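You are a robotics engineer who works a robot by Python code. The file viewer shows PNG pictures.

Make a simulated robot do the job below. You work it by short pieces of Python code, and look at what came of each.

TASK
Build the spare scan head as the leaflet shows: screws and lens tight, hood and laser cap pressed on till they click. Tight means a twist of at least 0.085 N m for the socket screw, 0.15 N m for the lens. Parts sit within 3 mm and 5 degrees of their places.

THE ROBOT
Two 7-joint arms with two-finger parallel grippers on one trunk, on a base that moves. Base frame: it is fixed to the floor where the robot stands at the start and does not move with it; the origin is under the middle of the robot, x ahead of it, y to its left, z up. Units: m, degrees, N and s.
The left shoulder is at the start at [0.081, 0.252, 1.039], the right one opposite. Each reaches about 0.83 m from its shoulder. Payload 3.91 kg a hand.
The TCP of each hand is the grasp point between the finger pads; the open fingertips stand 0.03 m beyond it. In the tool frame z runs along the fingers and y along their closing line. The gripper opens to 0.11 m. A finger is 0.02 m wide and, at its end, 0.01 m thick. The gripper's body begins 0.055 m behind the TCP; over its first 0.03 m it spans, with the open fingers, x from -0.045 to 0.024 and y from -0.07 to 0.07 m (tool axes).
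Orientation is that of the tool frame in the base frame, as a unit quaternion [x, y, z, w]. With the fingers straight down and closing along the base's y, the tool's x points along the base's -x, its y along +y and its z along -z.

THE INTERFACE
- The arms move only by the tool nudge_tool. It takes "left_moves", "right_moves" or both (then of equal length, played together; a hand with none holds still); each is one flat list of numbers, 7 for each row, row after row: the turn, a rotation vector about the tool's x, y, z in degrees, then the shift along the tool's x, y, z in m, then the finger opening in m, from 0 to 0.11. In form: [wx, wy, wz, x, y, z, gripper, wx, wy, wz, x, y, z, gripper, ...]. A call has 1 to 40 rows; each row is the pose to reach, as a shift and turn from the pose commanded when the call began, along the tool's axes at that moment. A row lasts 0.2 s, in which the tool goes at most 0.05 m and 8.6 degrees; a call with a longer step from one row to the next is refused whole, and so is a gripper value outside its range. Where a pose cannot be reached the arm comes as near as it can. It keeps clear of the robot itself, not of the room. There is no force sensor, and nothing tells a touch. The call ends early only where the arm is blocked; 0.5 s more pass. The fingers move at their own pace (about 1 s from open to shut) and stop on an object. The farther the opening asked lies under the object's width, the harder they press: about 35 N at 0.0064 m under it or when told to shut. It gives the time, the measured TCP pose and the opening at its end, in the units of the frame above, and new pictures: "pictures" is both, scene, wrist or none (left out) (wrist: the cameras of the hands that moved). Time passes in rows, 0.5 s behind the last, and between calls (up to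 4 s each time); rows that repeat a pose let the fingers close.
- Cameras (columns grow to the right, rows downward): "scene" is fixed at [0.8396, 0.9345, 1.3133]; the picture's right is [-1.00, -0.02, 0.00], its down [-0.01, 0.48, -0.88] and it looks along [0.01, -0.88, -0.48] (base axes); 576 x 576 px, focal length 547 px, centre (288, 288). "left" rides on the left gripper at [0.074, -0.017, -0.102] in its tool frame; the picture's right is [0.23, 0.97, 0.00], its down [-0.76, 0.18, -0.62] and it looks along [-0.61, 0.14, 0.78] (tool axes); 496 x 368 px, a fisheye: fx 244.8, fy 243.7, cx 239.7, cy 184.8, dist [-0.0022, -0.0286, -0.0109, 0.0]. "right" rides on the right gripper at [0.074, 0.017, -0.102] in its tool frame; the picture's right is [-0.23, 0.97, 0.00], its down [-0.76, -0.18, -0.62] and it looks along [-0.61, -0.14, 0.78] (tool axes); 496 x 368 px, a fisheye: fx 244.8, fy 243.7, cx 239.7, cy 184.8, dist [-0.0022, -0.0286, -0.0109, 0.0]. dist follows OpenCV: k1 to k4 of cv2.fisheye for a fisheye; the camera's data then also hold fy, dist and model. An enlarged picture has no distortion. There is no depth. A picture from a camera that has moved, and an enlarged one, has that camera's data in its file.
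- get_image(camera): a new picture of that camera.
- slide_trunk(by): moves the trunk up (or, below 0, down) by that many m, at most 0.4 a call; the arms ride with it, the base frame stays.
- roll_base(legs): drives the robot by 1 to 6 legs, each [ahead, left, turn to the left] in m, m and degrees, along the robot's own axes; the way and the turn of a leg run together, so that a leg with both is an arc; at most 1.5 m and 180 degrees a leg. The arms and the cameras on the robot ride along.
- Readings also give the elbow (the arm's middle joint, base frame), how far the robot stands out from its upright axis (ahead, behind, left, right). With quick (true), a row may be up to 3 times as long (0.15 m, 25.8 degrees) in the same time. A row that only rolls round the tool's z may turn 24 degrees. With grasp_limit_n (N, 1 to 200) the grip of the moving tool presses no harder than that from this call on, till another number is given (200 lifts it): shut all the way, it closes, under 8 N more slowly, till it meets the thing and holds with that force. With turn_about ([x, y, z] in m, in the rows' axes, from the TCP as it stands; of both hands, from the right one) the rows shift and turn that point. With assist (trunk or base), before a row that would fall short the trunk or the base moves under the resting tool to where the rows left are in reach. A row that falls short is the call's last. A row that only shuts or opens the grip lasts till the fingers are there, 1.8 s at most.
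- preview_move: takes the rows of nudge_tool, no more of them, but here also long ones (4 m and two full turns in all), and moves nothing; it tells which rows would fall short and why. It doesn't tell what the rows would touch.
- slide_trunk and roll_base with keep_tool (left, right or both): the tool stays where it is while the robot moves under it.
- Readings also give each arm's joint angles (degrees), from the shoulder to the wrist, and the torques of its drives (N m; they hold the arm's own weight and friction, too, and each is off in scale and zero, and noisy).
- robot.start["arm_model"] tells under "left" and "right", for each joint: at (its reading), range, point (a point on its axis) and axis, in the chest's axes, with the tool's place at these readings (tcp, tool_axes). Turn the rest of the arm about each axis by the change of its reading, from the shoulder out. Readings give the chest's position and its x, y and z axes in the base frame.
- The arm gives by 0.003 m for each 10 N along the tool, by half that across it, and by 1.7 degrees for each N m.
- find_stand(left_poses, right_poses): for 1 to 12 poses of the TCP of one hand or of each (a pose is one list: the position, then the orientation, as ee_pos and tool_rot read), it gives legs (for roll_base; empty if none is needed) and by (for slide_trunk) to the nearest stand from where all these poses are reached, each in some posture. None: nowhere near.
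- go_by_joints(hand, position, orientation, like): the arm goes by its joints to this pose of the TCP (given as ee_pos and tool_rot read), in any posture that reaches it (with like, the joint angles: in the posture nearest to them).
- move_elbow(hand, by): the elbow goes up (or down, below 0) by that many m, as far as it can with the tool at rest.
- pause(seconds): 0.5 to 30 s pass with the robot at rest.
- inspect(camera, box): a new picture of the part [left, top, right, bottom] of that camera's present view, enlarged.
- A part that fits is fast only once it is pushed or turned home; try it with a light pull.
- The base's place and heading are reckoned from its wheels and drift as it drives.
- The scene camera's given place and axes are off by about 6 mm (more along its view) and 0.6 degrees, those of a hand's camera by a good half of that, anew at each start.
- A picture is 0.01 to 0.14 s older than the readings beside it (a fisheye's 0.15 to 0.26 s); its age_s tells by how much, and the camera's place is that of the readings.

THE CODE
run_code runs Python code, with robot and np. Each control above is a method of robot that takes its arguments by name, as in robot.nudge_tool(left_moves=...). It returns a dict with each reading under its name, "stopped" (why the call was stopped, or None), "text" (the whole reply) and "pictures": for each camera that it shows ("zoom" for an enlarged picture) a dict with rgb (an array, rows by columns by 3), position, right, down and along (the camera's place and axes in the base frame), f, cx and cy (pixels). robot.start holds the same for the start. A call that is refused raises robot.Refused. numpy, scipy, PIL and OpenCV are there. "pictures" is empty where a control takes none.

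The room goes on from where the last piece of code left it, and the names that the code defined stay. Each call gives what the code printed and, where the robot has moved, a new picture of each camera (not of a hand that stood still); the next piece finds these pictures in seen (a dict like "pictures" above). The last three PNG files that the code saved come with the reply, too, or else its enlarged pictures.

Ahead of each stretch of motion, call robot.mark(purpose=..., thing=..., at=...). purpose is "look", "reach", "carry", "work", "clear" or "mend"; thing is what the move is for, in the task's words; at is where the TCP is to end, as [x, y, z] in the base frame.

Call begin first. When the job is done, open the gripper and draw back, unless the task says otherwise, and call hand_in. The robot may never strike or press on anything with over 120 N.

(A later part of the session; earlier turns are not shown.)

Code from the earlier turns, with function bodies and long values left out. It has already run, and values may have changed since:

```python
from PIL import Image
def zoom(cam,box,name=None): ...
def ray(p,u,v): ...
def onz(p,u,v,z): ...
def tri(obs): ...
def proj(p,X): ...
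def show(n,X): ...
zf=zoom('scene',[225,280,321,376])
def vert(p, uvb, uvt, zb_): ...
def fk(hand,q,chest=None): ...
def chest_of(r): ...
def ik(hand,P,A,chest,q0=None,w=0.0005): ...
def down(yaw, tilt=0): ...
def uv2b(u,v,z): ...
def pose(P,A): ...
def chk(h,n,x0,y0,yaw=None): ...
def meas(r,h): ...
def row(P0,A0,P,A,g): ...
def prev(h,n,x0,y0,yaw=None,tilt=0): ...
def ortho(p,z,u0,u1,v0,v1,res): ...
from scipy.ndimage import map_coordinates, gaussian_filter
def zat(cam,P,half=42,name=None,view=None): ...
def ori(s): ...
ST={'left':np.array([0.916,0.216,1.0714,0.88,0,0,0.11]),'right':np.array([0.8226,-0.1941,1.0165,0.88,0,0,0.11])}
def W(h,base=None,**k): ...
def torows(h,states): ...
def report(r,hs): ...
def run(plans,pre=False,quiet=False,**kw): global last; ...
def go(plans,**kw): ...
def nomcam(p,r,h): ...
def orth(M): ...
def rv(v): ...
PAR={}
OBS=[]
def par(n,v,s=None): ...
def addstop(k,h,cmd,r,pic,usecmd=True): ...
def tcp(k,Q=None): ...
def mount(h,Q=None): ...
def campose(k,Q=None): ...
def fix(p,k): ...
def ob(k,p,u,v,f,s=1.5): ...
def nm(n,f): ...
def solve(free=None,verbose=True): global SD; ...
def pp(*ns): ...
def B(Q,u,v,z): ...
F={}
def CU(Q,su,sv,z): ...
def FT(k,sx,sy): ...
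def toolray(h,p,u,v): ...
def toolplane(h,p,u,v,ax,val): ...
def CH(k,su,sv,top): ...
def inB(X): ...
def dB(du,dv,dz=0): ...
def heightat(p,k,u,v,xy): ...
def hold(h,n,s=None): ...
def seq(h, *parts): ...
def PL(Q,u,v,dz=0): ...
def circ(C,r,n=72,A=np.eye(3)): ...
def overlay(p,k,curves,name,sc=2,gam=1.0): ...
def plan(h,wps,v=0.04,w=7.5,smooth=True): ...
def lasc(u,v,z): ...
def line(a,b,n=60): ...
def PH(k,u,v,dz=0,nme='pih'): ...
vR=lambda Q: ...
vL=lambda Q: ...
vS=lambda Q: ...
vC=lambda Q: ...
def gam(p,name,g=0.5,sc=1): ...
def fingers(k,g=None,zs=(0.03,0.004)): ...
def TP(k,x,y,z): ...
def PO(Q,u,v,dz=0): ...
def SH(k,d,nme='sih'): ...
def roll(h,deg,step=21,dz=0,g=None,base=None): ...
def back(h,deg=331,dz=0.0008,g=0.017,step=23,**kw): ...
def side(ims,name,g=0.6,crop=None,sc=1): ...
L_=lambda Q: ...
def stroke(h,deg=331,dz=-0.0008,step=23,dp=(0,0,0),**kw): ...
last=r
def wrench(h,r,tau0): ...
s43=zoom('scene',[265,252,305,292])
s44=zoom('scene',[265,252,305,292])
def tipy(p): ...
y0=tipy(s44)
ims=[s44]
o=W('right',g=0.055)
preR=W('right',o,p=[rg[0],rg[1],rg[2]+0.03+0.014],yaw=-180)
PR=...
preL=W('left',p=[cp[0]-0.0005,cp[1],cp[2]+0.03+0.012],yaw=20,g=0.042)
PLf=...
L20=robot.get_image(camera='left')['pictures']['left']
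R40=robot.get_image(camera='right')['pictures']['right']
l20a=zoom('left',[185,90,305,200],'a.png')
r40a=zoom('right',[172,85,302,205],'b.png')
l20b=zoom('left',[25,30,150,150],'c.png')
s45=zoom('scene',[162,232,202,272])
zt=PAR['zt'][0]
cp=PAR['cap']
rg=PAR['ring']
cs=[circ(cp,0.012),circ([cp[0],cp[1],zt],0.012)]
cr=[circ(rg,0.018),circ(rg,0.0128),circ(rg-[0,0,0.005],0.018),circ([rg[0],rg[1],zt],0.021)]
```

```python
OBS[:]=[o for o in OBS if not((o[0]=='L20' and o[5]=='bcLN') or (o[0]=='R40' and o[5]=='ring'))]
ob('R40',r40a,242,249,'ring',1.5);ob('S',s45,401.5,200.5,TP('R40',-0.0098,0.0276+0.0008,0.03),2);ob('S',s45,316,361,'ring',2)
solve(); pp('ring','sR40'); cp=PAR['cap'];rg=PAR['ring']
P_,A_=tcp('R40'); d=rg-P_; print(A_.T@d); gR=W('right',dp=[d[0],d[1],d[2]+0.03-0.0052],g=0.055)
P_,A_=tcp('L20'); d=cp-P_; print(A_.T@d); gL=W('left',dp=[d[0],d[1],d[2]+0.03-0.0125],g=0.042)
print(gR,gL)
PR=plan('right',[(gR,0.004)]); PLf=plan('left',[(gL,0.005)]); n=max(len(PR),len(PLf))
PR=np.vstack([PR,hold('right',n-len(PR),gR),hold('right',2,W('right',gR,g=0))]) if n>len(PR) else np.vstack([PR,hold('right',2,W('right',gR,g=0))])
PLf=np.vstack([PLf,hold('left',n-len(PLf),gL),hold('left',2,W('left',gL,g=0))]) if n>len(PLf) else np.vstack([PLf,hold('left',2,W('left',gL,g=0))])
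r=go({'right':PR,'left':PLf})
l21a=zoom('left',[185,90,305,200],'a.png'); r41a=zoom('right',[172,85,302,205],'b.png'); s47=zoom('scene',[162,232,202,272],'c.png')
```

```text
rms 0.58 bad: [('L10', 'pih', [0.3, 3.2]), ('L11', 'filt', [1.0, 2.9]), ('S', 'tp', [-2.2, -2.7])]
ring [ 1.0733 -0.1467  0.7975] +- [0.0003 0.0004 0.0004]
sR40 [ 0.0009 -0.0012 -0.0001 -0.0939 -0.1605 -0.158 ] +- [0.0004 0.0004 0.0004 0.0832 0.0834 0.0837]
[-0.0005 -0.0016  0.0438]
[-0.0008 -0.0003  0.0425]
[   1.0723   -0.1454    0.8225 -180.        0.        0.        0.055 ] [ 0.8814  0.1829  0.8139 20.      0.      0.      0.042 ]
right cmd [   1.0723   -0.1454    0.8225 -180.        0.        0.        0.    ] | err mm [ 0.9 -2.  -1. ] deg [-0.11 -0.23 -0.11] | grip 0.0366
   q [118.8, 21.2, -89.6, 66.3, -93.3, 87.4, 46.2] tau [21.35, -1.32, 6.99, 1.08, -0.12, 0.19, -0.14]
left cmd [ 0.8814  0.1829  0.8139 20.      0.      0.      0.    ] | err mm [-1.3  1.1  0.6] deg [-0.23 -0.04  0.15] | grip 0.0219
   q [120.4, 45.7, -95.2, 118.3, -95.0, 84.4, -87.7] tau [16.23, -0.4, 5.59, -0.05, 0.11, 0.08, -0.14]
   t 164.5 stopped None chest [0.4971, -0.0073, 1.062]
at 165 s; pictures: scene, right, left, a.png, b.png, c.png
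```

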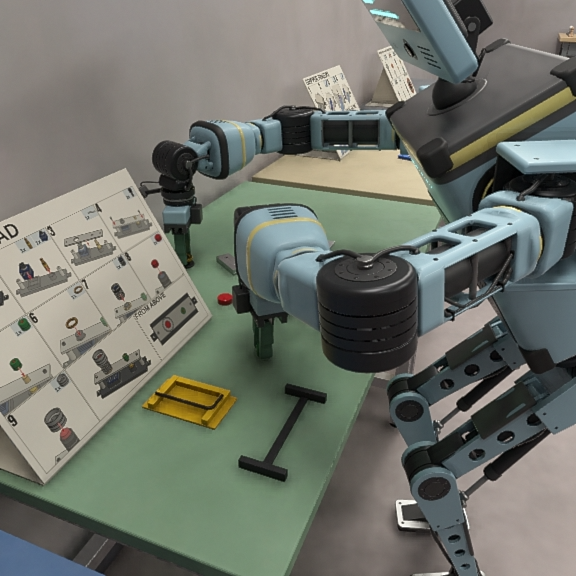

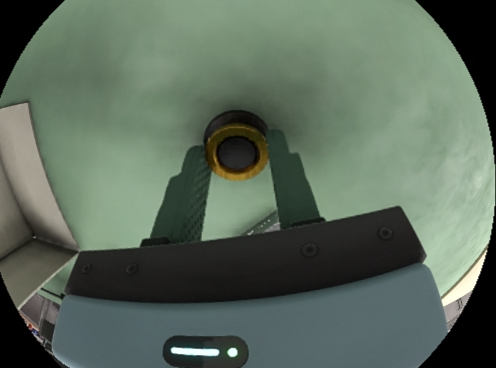

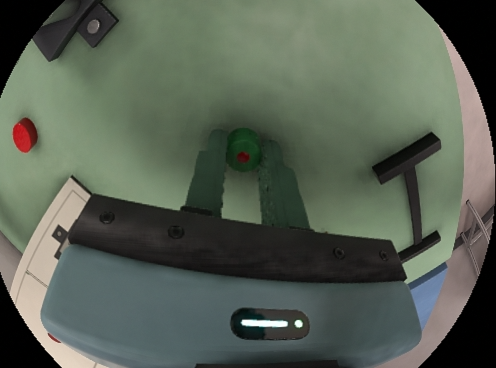

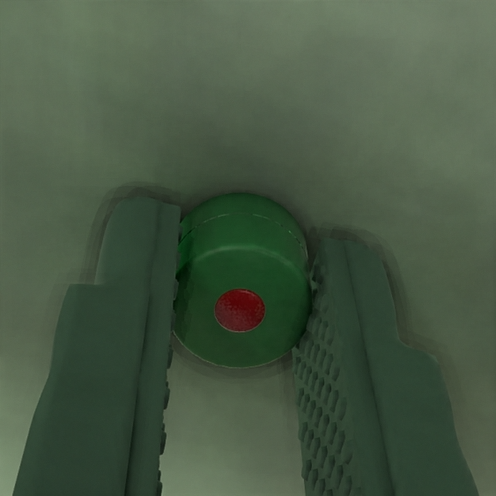

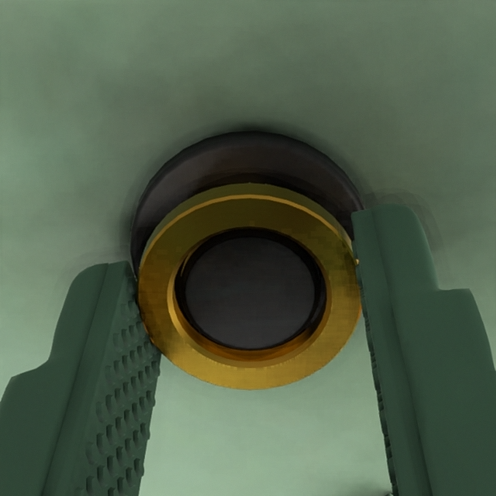

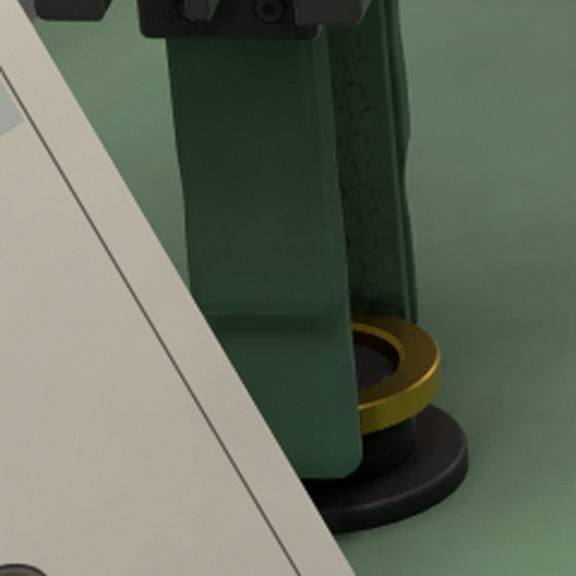

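```python
lt=F['lasin'](PAR); print(lt)
tg=W('left',p=[lt[0]-0.0008,lt[1]+0.0003,lt[2]+0.0345+0.003],yaw=5)
P=seq('left',[(W('left',dz=0.04),0.025),W('left',p=[0.872,0.07,0.90],yaw=15),W('left',tg,p=[0.822,-0.075,0.903],yaw=8),(W('left',tg,dz=0.009),0.018),(tg,0.004)],np.array([tg]))
robot.mark(purpose="carry",thing="laser cap",at=[float(lt[0]),float(lt[1]),0.875])
r=go({'left':P})
L22=robot.get_image(camera='left')['pictures']['left']; print(addstop('L22','left',ST['left'],last,L22))
l22a=zoom('left',[185,90,305,200],'a.png'); s48=zoom('scene',[294,222,334,262],'b.png'); l22b=zoom('left',[130,40,230,140],'c.png')
```

```text
[ 0.7912 -0.1046  0.8506]
left cmd [ 0.7904 -0.1043  0.8881  5.      0.      0.      0.    ] | err mm [ 0.9  1.3 -1.2] deg [-0.01  0.34  0.16] | grip 0.0219
   q [128.2, -3.2, -90.2, 101.9, -84.6, 88.3, -70.5] tau [16.97, 0.15, 6.07, -1.25, 0.21, 0.15, -0.12]
   t 168.5 stopped None chest [0.4954, -0.0075, 1.0629]
[[ 0.0009  0.0013 -0.0012 -0.015   0.3434  0.1583]
 [ 0.0006  0.001  -0.0002 -0.0817  0.1901  0.3423]
 [ 0.      0.      0.      0.      0.      0.    ]]
at 169 s; pictures: scene, left, a.png, b.png, c.png
```

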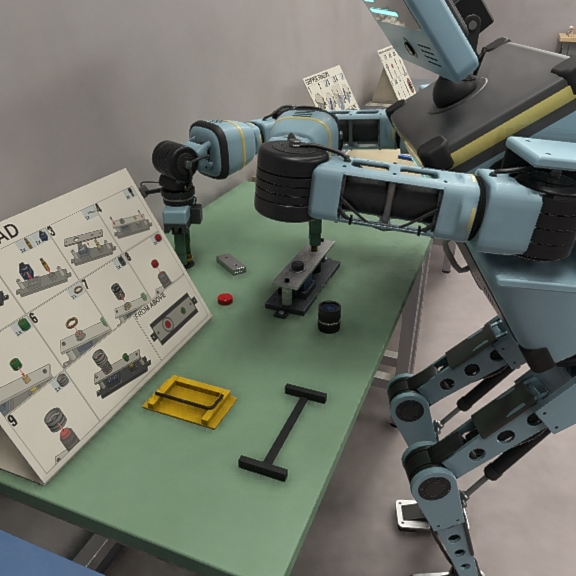

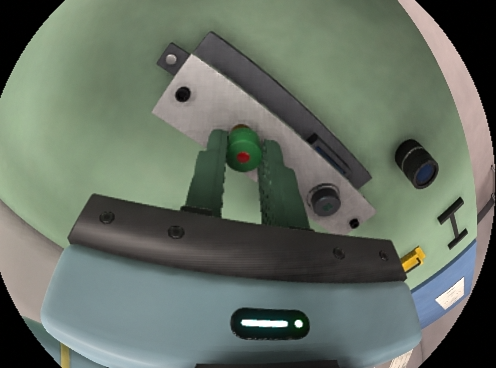

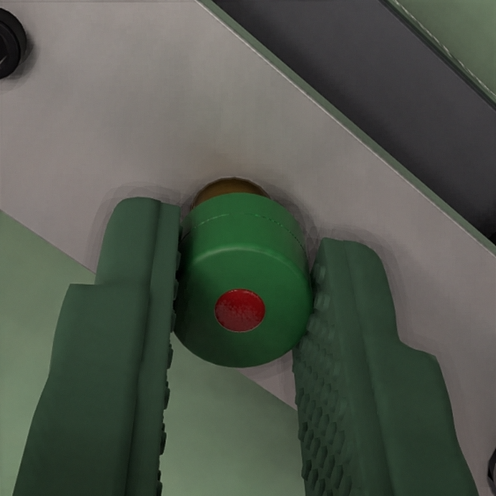

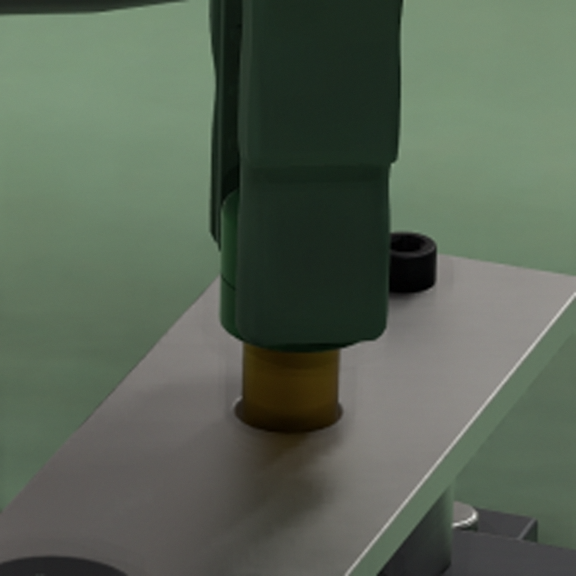

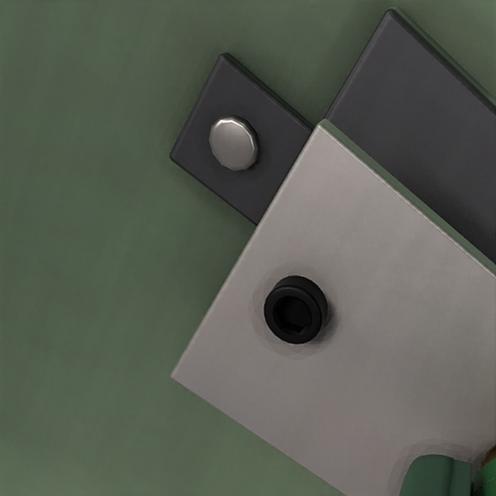

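```python
l22c=zoom('left',[295,170,385,245])
ob('L22',l22b,318,124,F['poRN'],1.5);ob('L22',l22b,171,376,F['poRF'],1.5);ob('L22',l22b,293,316,nm('hR',lambda Q:B(Q,0,-Q['post'][0],0.0632)),2)
ob('L22',l22a,181,207,FT('L22',1,-1),2);ob('L22',l22a,323,238,FT('L22',1,1),2)
ob('S',s48,313,340,TP('L22',0,0.011+0.0102,0.03),2.5)
solve(); pp('sL22')
capt=toolplane('left',l22a,240,311,2,0.0175); print(capt)
P_,A_=tcp('L22'); ct=P_+A_@capt; cb=P_+A_@(capt+[0,0,0.017]); print('cap top',inB(ct),'bottom',inB(cb),'tip',PAR['lasin'])
cs=[circ(ct,0.0113),circ(cb,0.0113),circ(F['lasin'](PAR),0.007),circ(F['lasin'](PAR)-[0,0,0.0133],0.007)]
overlay(l22a,'L22',cs,'a.png',gam=0.7); overlay(s48,'S',cs,'b.png',gam=0.6)
```

```text
rms 0.58 bad: [('L10', 'pih', [0.3, 3.1]), ('L11', 'filt', [1.0, 2.9]), ('S', 'tp', [-2.3, -2.8])]
sL22 [ 0.0005  0.0006 -0.0001 -0.0377  0.2163  0.1894] +- [0.0002 0.0003 0.0004 0.0819 0.083  0.0798]
[0.0004 0.     0.0175]
cap top [-0.0008 -0.0495  0.0906] bottom [-0.0008 -0.0496  0.0736] tip [ 0.0003 -0.0501  0.0707]
at 169 s; pictures: a.png, b.png
```

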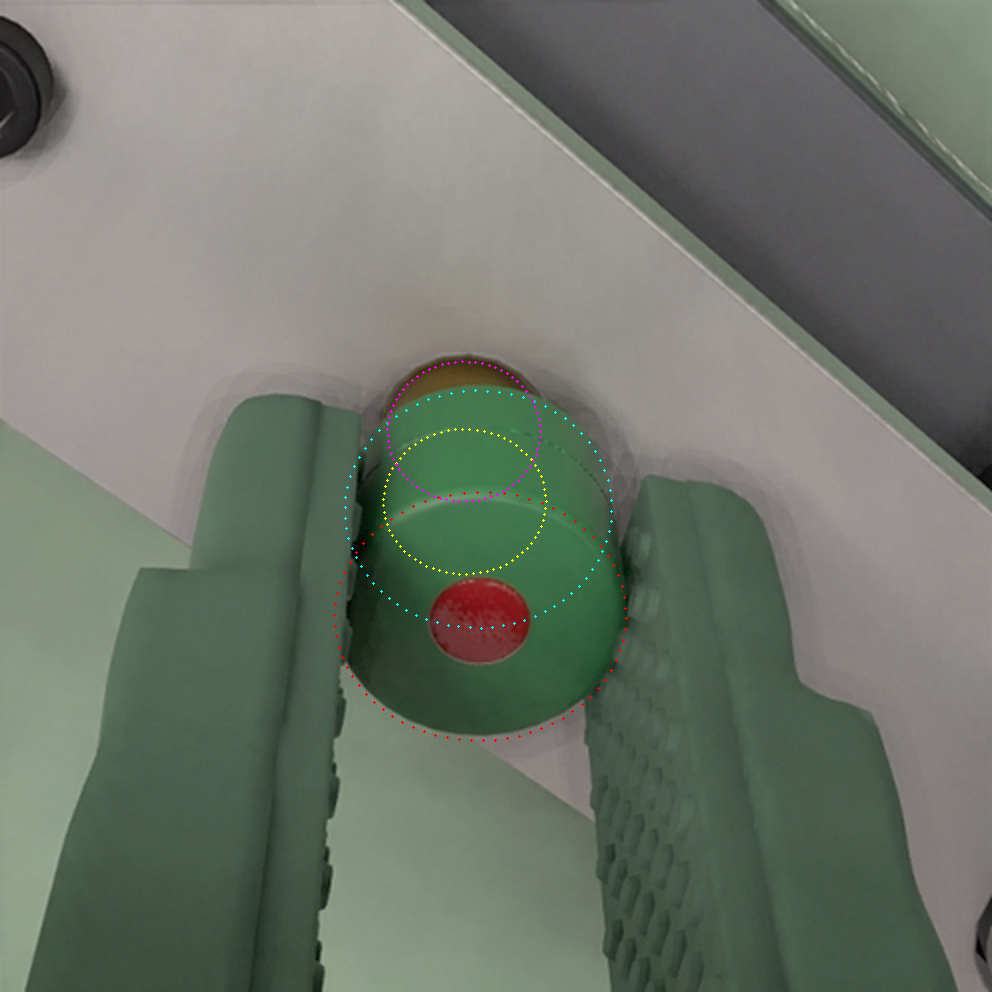

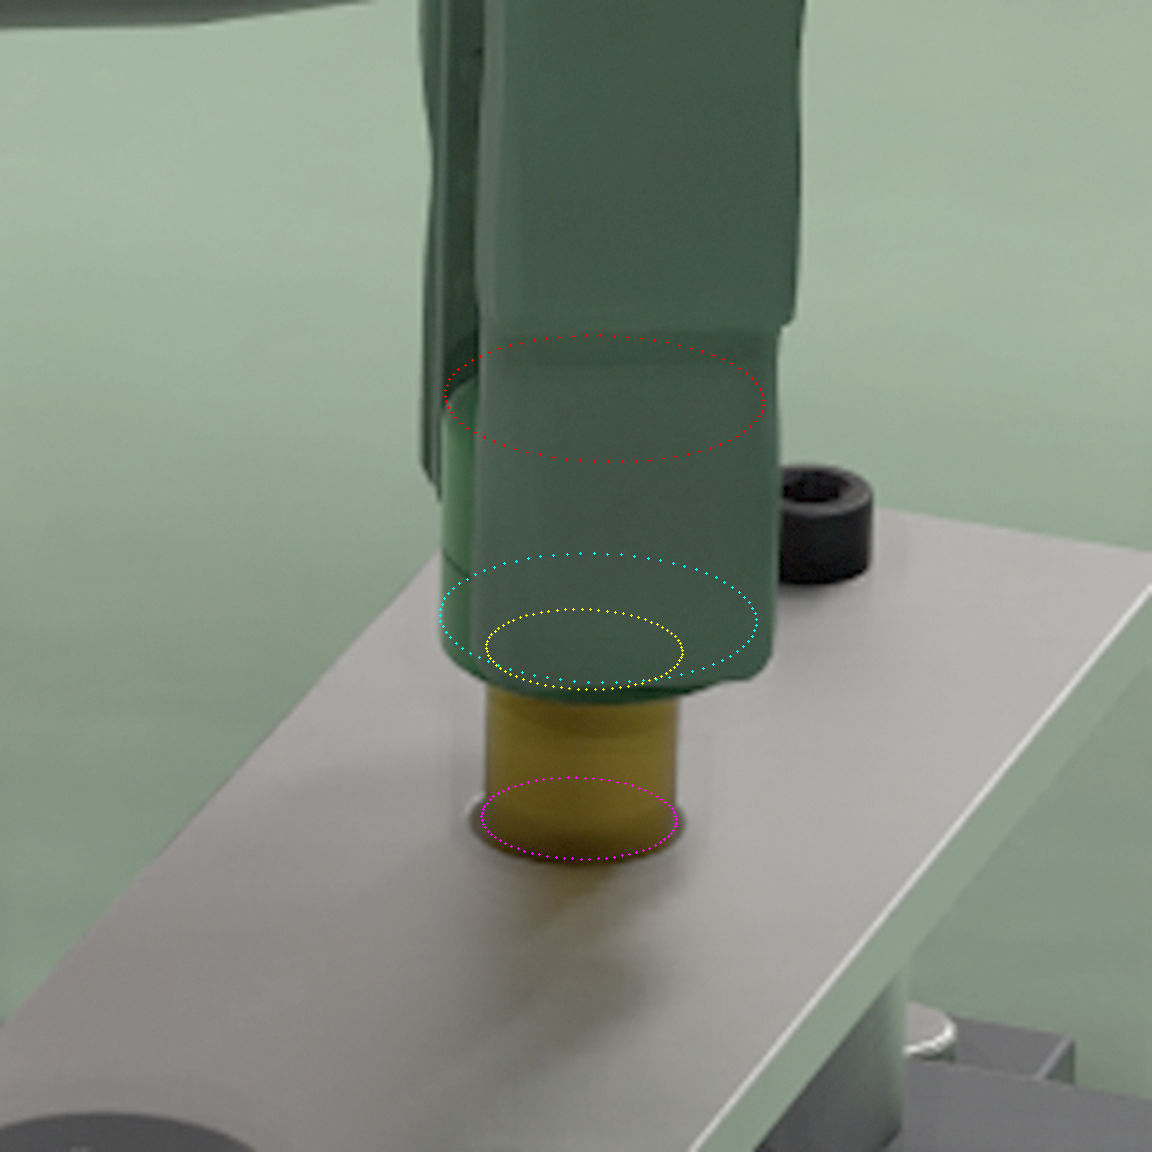

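```python
tauL=np.array([16.8,0.3,6.0,-1.4,0.13,0.1,-0.13]); z_h=ST['left'][2]
a=W('left',dp=dB(0.0009,-0.0005))
robot.mark(purpose="work",thing="laser cap",at=[float(a[0]),float(a[1]),0.876])
r=go({'left':np.array([W('left',a,dz=-d) for d in(0.0002,0.0015,0.004,0.007,0.010,0.012,0.012)])})
print('F',wrench('left',r,tauL))
l23a=zoom('left',[185,90,305,200]); s49=zoom('scene',[294,222,334,262]); side([s48,s49],'a.png',crop=(180,150,440,460),sc=2); side([l22a,l23a],'b.png',crop=(120,130,370,400),sc=2)
```

```text
left cmd [ 0.791  -0.105   0.8761  5.      0.      0.      0.    ] | err mm [ 1.5 -0.1  3.1] deg [-0.12  0.22  0.16] | grip 0.0219
   q [127.4, -3.3, -90.9, 101.8, -85.6, 87.7, -70.6] tau [12.59, -0.24, 3.34, -1.26, 0.07, 0.05, -0.12]
   t 170.0 stopped None chest [0.495, -0.0074, 1.063]
F [ -0.2329  -0.8634 -11.0633]
at 170 s; pictures: scene, left, a.png, b.png
```

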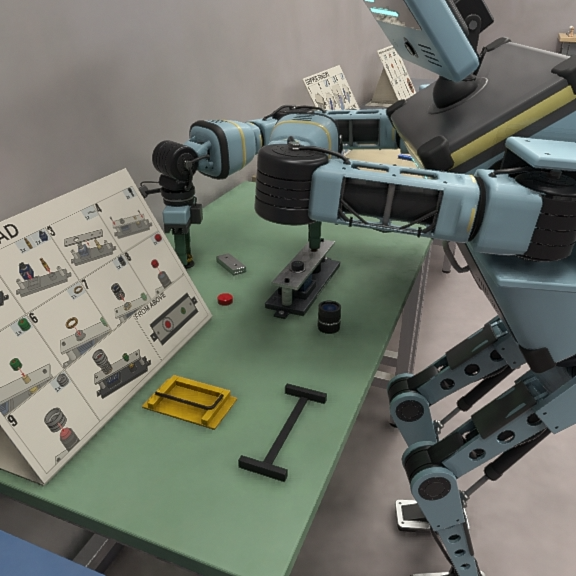

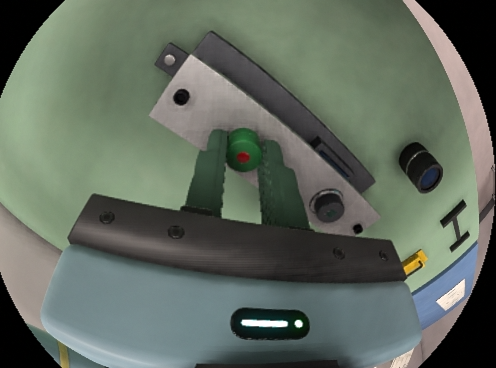

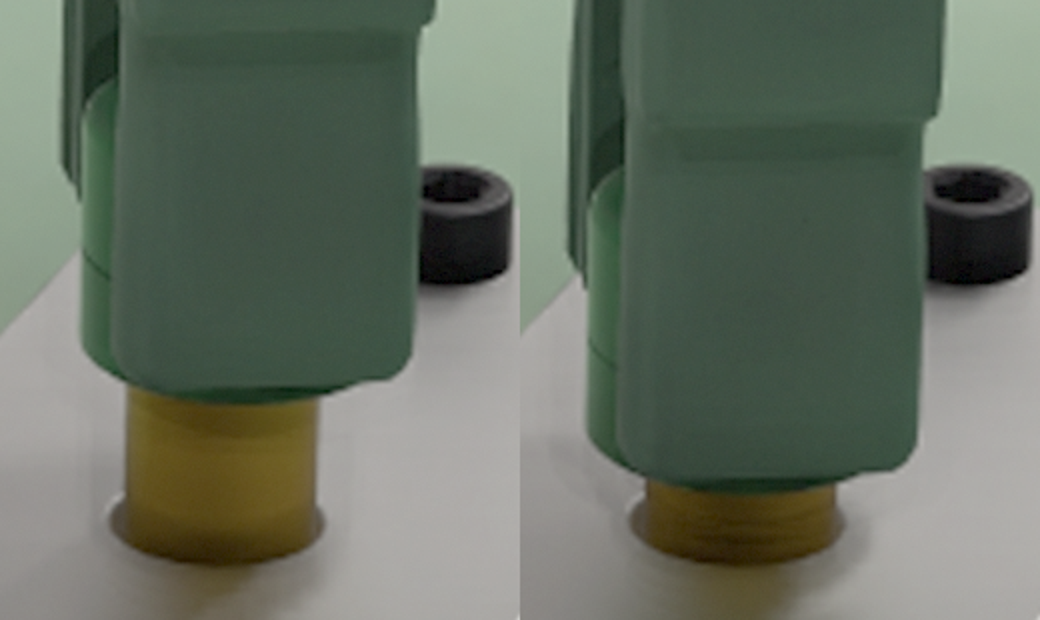

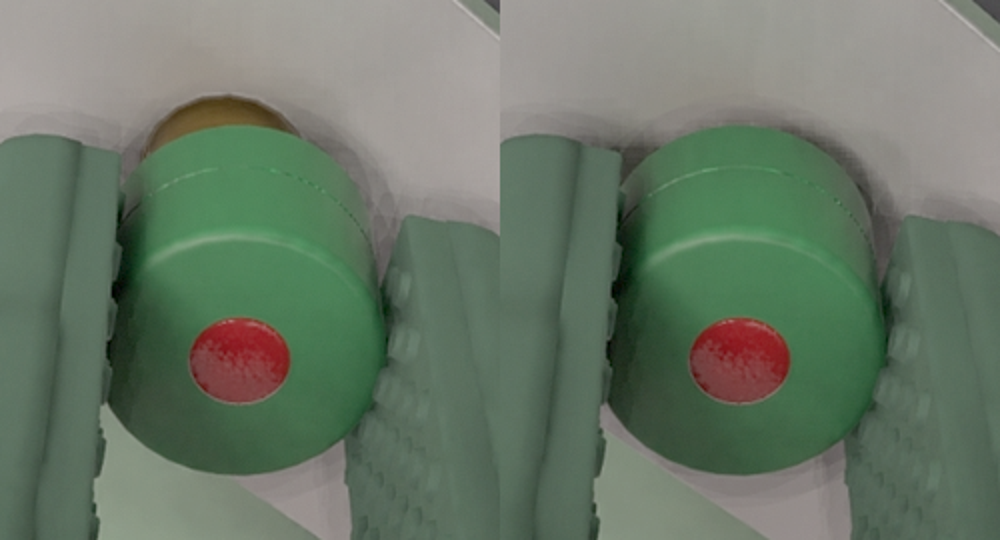

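```python
r=go({'left':np.array([W('left',dz=-d) for d in(0.002,0.004,0.006,0.007)])})
print('F',wrench('left',r,tauL))
l24a=zoom('left',[185,90,305,200]); s50=zoom('scene',[294,222,334,262]); side([s49,s50],'a.png',crop=(180,150,440,460),sc=2); side([l23a,l24a],'b.png',crop=(120,130,370,400),sc=2)
```

```text
left cmd [ 0.791  -0.105   0.8691  5.      0.      0.      0.    ] | err mm [ 1.1  0.1 11.3] deg [-0.23 -0.01  0.04] | grip 0.0219
   q [127.3, -3.4, -91.0, 101.7, -85.8, 87.7, -70.8] tau [9.67, -0.65, 1.42, -0.61, -0.13, -0.29, -0.2]
   t 170.9 stopped None chest [0.4938, -0.0068, 1.0635]
F [ -0.2058  -2.7958 -19.3957]
at 171 s; pictures: scene, a.png, b.png
```

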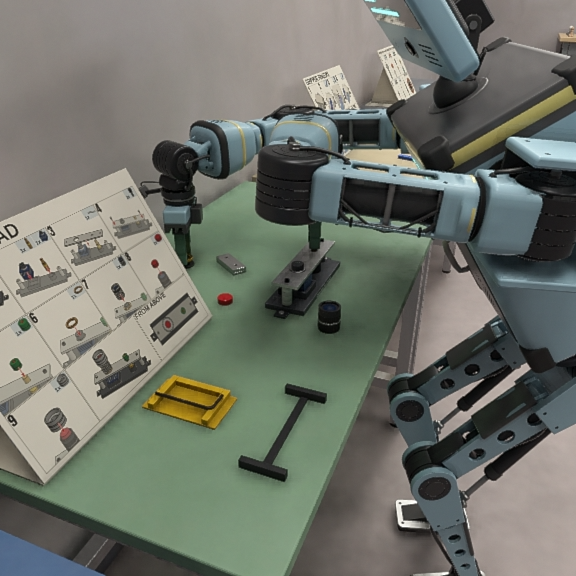

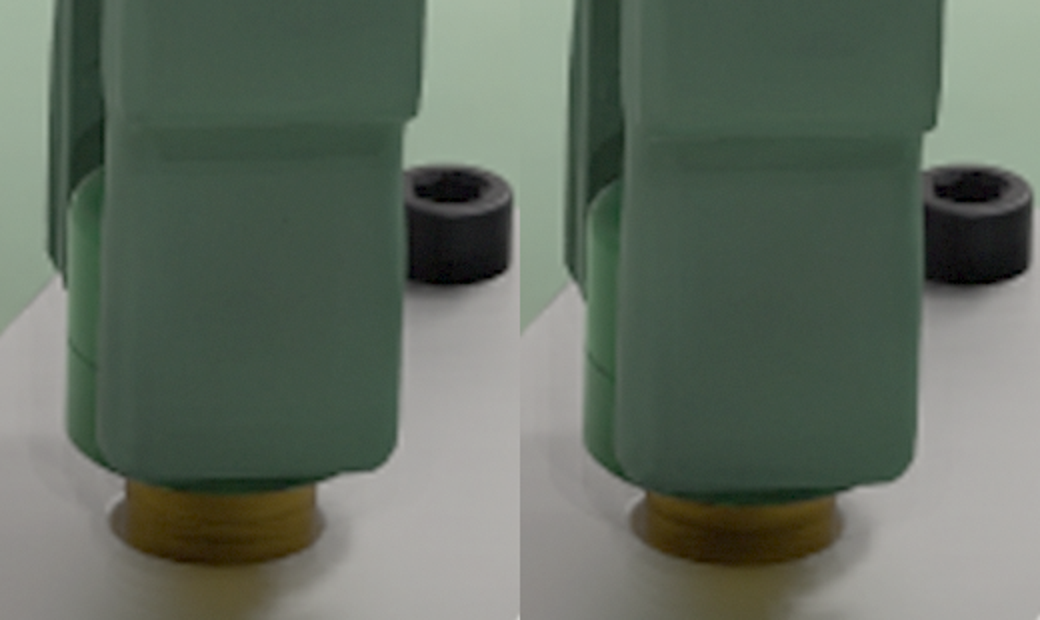

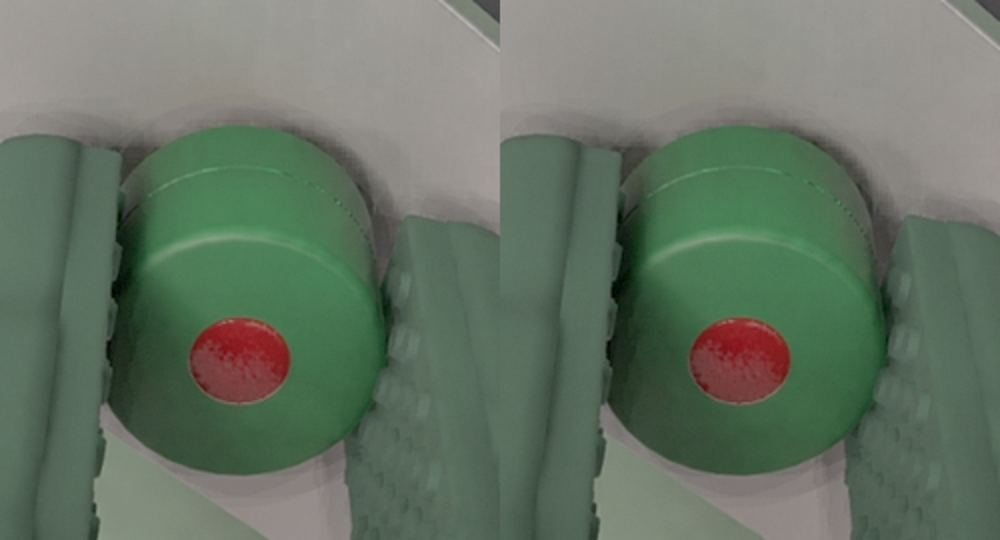

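```python
r=go({'left':np.array([W('left',dz=-d) for d in(0.002,0.004,0.006)])})
print('F',wrench('left',r,tauL))
l25a=zoom('left',[185,90,305,200]); s51=zoom('scene',[294,222,334,262]); side([s50,s51],'a.png',crop=(180,150,440,460),sc=2); side([l24a,l25a],'b.png',crop=(120,130,370,400),sc=2)
```

```text
left cmd [ 0.791  -0.105   0.8631  5.      0.      0.      0.    ] | err mm [ 1.2  0.3 15.4] deg [-0.21 -0.35  0.04] | grip 0.0219
   q [127.2, -3.5, -91.2, 101.8, -86.3, 87.5, -70.7] tau [6.0, -0.68, -1.18, -0.57, -0.08, -0.52, -0.11]
   t 172.0 stopped None chest [0.4933, -0.0064, 1.0635]
F [ -0.3197  -3.9207 -29.5687]
at 172 s; pictures: scene, a.png, b.png
```

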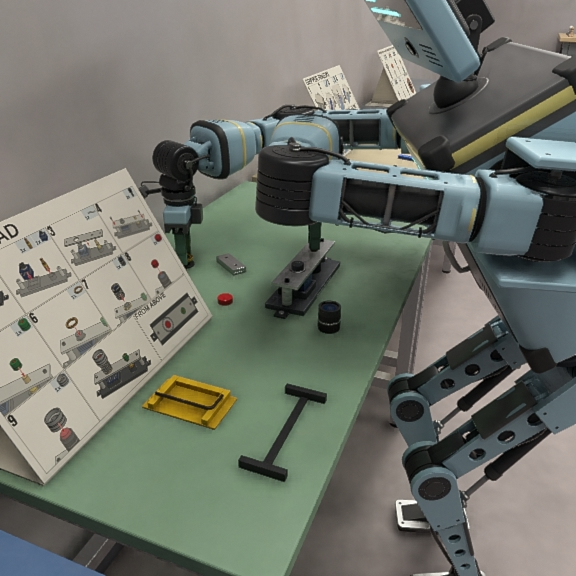

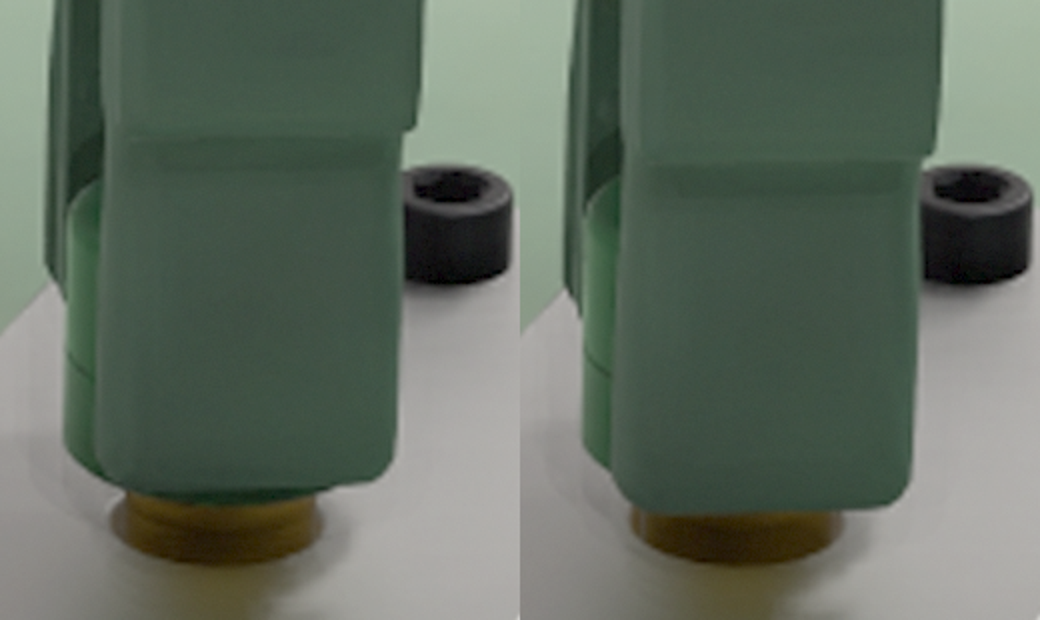

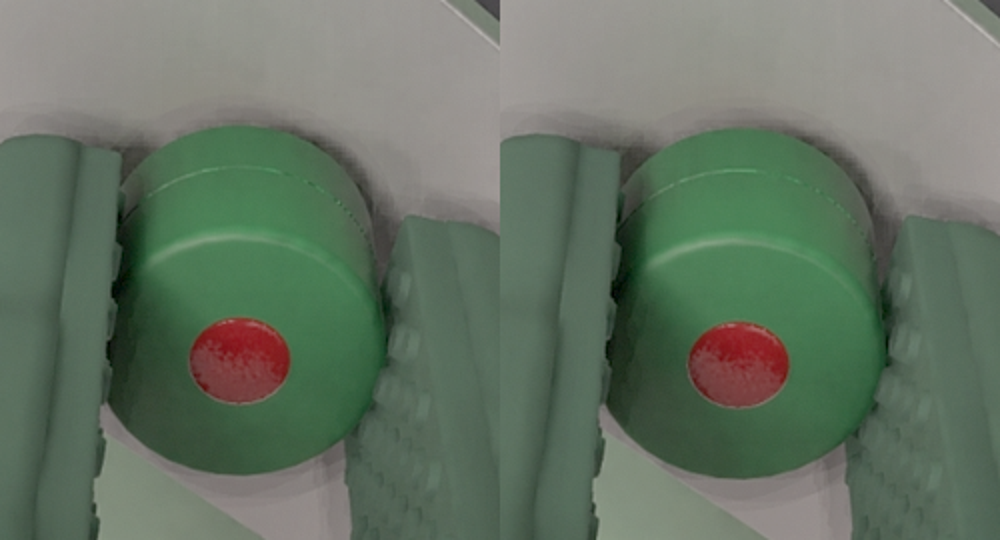

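```python
r=go({'left':np.array([W('left',z=z) for z in(0.869,0.875,0.879,0.881,0.8825,0.8825)])})
print('F',wrench('left',r,tauL))
l26a=zoom('left',[185,90,305,200]); s52=zoom('scene',[294,222,334,262]); side([s51,s52],'a.png',crop=(180,150,440,460),sc=2); side([l25a,l26a],'b.png',crop=(120,130,370,400),sc=2)
```

```text
left cmd [ 0.791  -0.105   0.8825  5.      0.      0.      0.    ] | err mm [ 1.9 -0.8  2.3] deg [-0.23 -0.01 -0.07] | grip 0.0219
   q [127.8, -3.4, -90.4, 101.6, -85.3, 88.2, -70.9] tau [16.57, 0.05, 6.14, -1.83, 0.21, 0.15, -0.14]
   t 173.2 stopped None chest [0.4956, -0.0065, 1.0635]
F [-0.1981  0.0236 -0.0102]
at 173 s; pictures: scene, left, a.png, b.png
```

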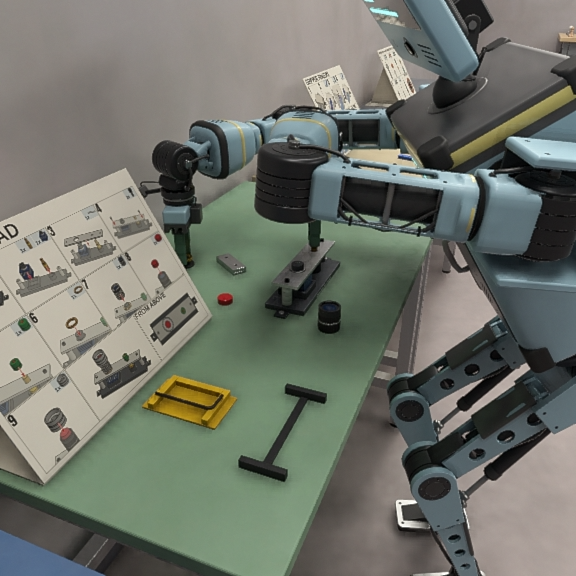

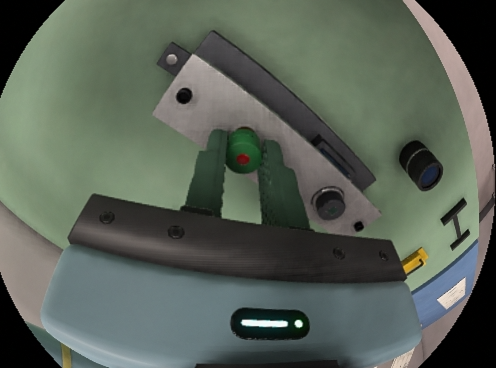

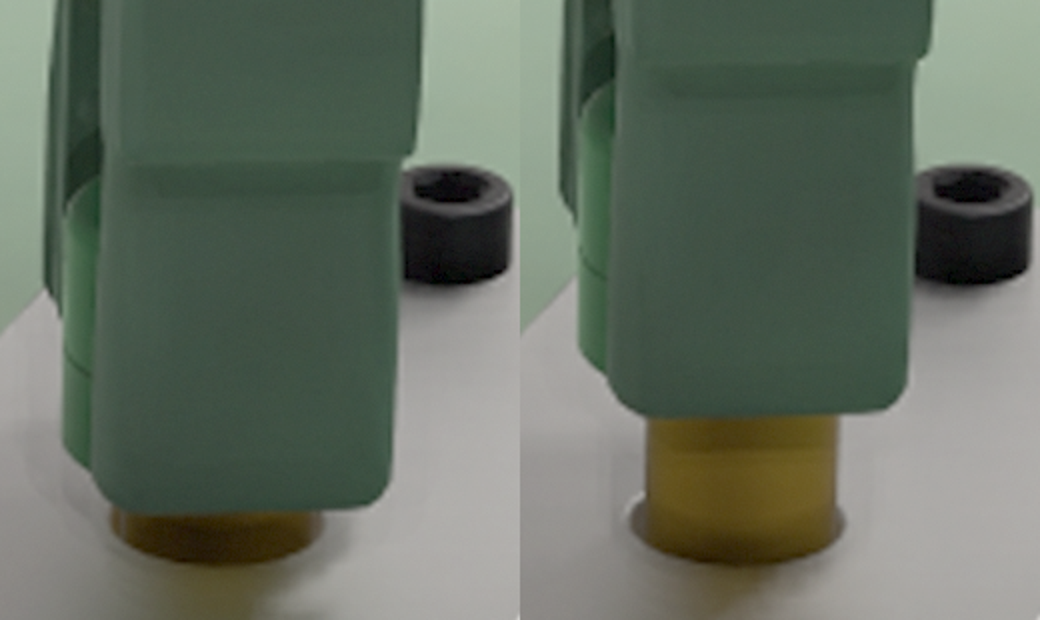

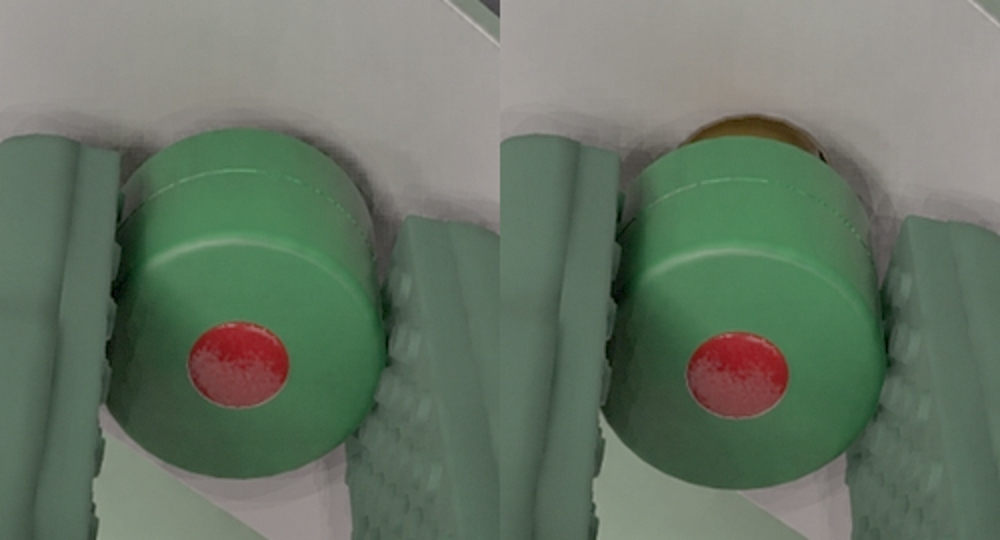

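```python
def edgey(p,x0,x1,y0,y1):
    a=p['rgb'][y0:y1,x0:x1].astype(float); s=(a[...,1]-a[...,0]).mean(1); g=-np.gradient(gaussian_filter(s,1.2)); i=int(np.argmax(g)); i=min(max(i,1),len(g)-2)
    return y0+i+0.5*(g[i-1]-g[i+1])/(g[i-1]-2*g[i]+g[i+1])
print([round(edgey(p,285,305,320,425),1) for p in(s48,s49,s50,s51,s52)])
robot.mark(purpose="mend",thing="laser cap",at=[0.791,-0.105,0.877])
zs=[0.885,0.886,0.884,0.881,0.878,0.875,0.872,0.869,0.8665,0.8655]
r=go({'left':np.array([W('left',z=z,dx=-0.0002,dy=0.0002) for z in zs])})
print('F',wrench('left',r,tauL))
l27a=zoom('left',[185,90,305,200]); s53=zoom('scene',[294,222,334,262]); print(edgey(s53,285,305,320,425)); side([s51,s53],'a.png',crop=(180,150,440,460),sc=2); side([l26a,l27a],'b.png',crop=(120,130,370,400),sc=2)
```

```text
[np.float64(351.9), np.float64(397.6), np.float64(402.8), np.float64(405.6), np.float64(358.0)]
left cmd [ 0.7908 -0.1048  0.8655  5.      0.      0.      0.    ] | err mm [ 1.1  0.5 12.4] deg [-0.56 -0.37  0.04] | grip 0.0219
   q [127.0, -3.2, -91.1, 102.1, -86.6, 87.5, -70.6] tau [7.37, 0.03, -0.27, -0.37, 0.11, -0.02, -0.14]
   t 175.5 stopped None chest [0.4946, -0.0071, 1.0642]
F [ -0.6707  -1.1483 -24.9341]
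408.3727935580975
at 176 s; pictures: scene, left, a.png, b.png
```

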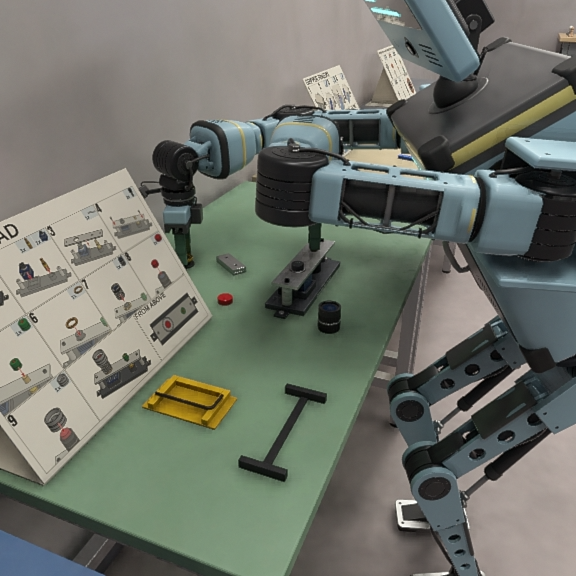

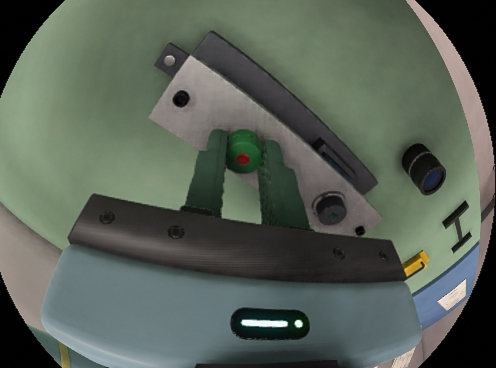

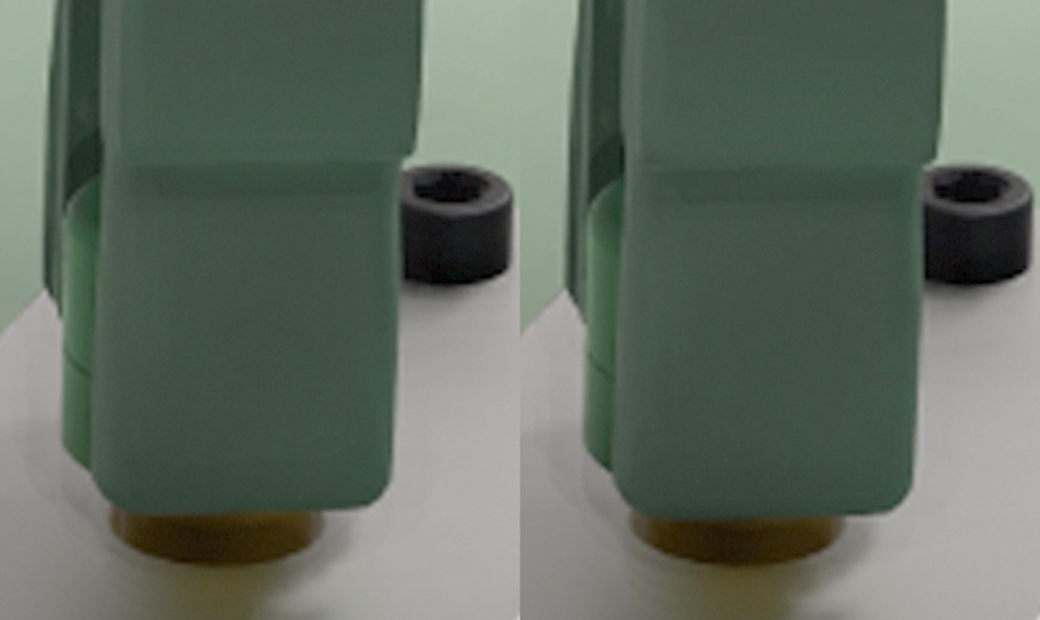

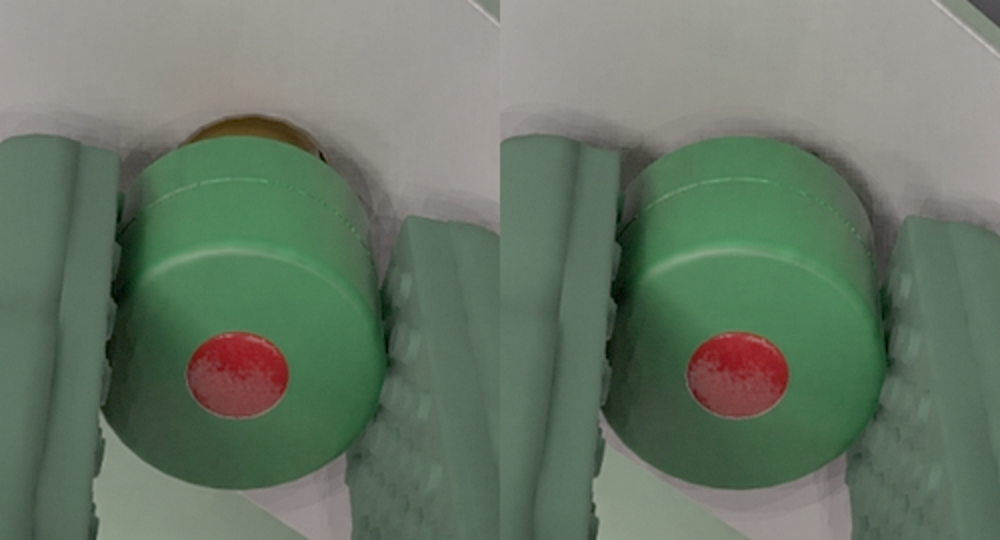

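```python
e0=edgey(s53,285,305,320,425)
robot.mark(purpose="work",thing="laser cap",at=[0.791,-0.105,0.878])
r=go({'left':np.array([W('left',z=z) for z in(0.869,0.872,0.8735)])},quiet=True)
ims=[]
for i in range(5):
    s=zoom('scene',[294,222,334,262]); ims.append(s); rise=(e0-edgey(s,285,305,320,425))/6.2; Fz=wrench('left',r,tauL)
    print(round(ST['left'][2],4),'rise mm',round(rise,2),'F',Fz)
    if Fz[2]>3.3 or rise>2.2: break
    r=go({'left':np.array([W('left',dz=0.0013)])},quiet=True)
side([s53]+ims[-3:],'a.png',crop=(200,200,420,460),sc=1)
```

```text
0.8735 rise mm 0.23 F [-0.3788 -0.3646 -6.9056]
0.8748 rise mm 0.33 F [-0.4356 -0.2828 -3.7432]
0.8761 rise mm 0.3 F [-0.3967  0.5271 -3.9658]
0.8774 rise mm 0.17 F [-0.3527  0.8021  2.1133]
0.8787 rise mm 2.07 F [-0.1327  0.0378  0.9089]
at 179 s; pictures: scene, left, a.png
```

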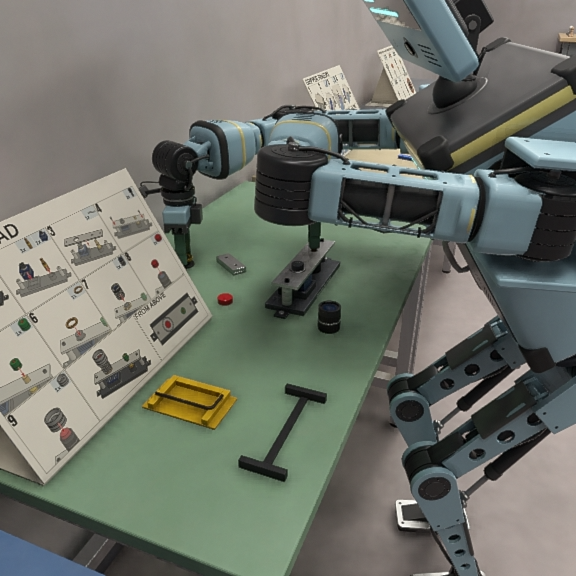

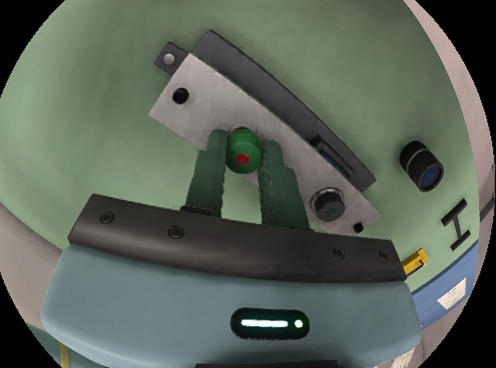

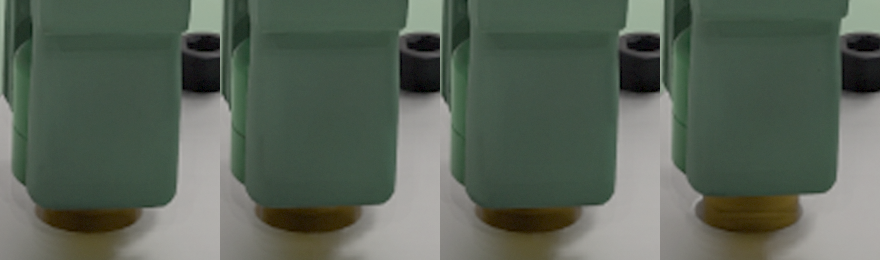

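```python
s54=zoom('scene',[294,222,334,262]); print(ST['left'][2],'rise',(e0-edgey(s54,285,305,320,425))/6.2,'F',wrench('left',last,tauL))
side([s53,s54],'a.png',crop=(180,150,440,460),sc=2)
# laser shoulder and top heights from the first scene picture
L=PAR['laser']; zt=PAR['zt'][0]
overlay(zf,'S',[circ([L[0],L[1],zt],0.009),circ([L[0],L[1],zt+0.038],0.009),circ([L[0],L[1],zt+0.040],0.009),circ([L[0],L[1],zt+0.059],0.007),circ([PAR['cap'][0],PAR['cap'][1],zt],0.011),circ([PAR['cap'][0],PAR['cap'][1],zt+0.007],0.011),circ([PAR['cap'][0],PAR['cap'][1],zt+0.017],0.011)],'b.png',sc=3)
Image.open('b.png').crop((500,420,1150,1450)).save('b.png')
p=zoom('scene',[85,335,135,400],'c.png')
```

```text
0.8799999999999999 rise 3.9861356819111764 F [-0.0421 -0.147  -0.9609]
at 179 s; pictures: a.png, b.png, c.png
```

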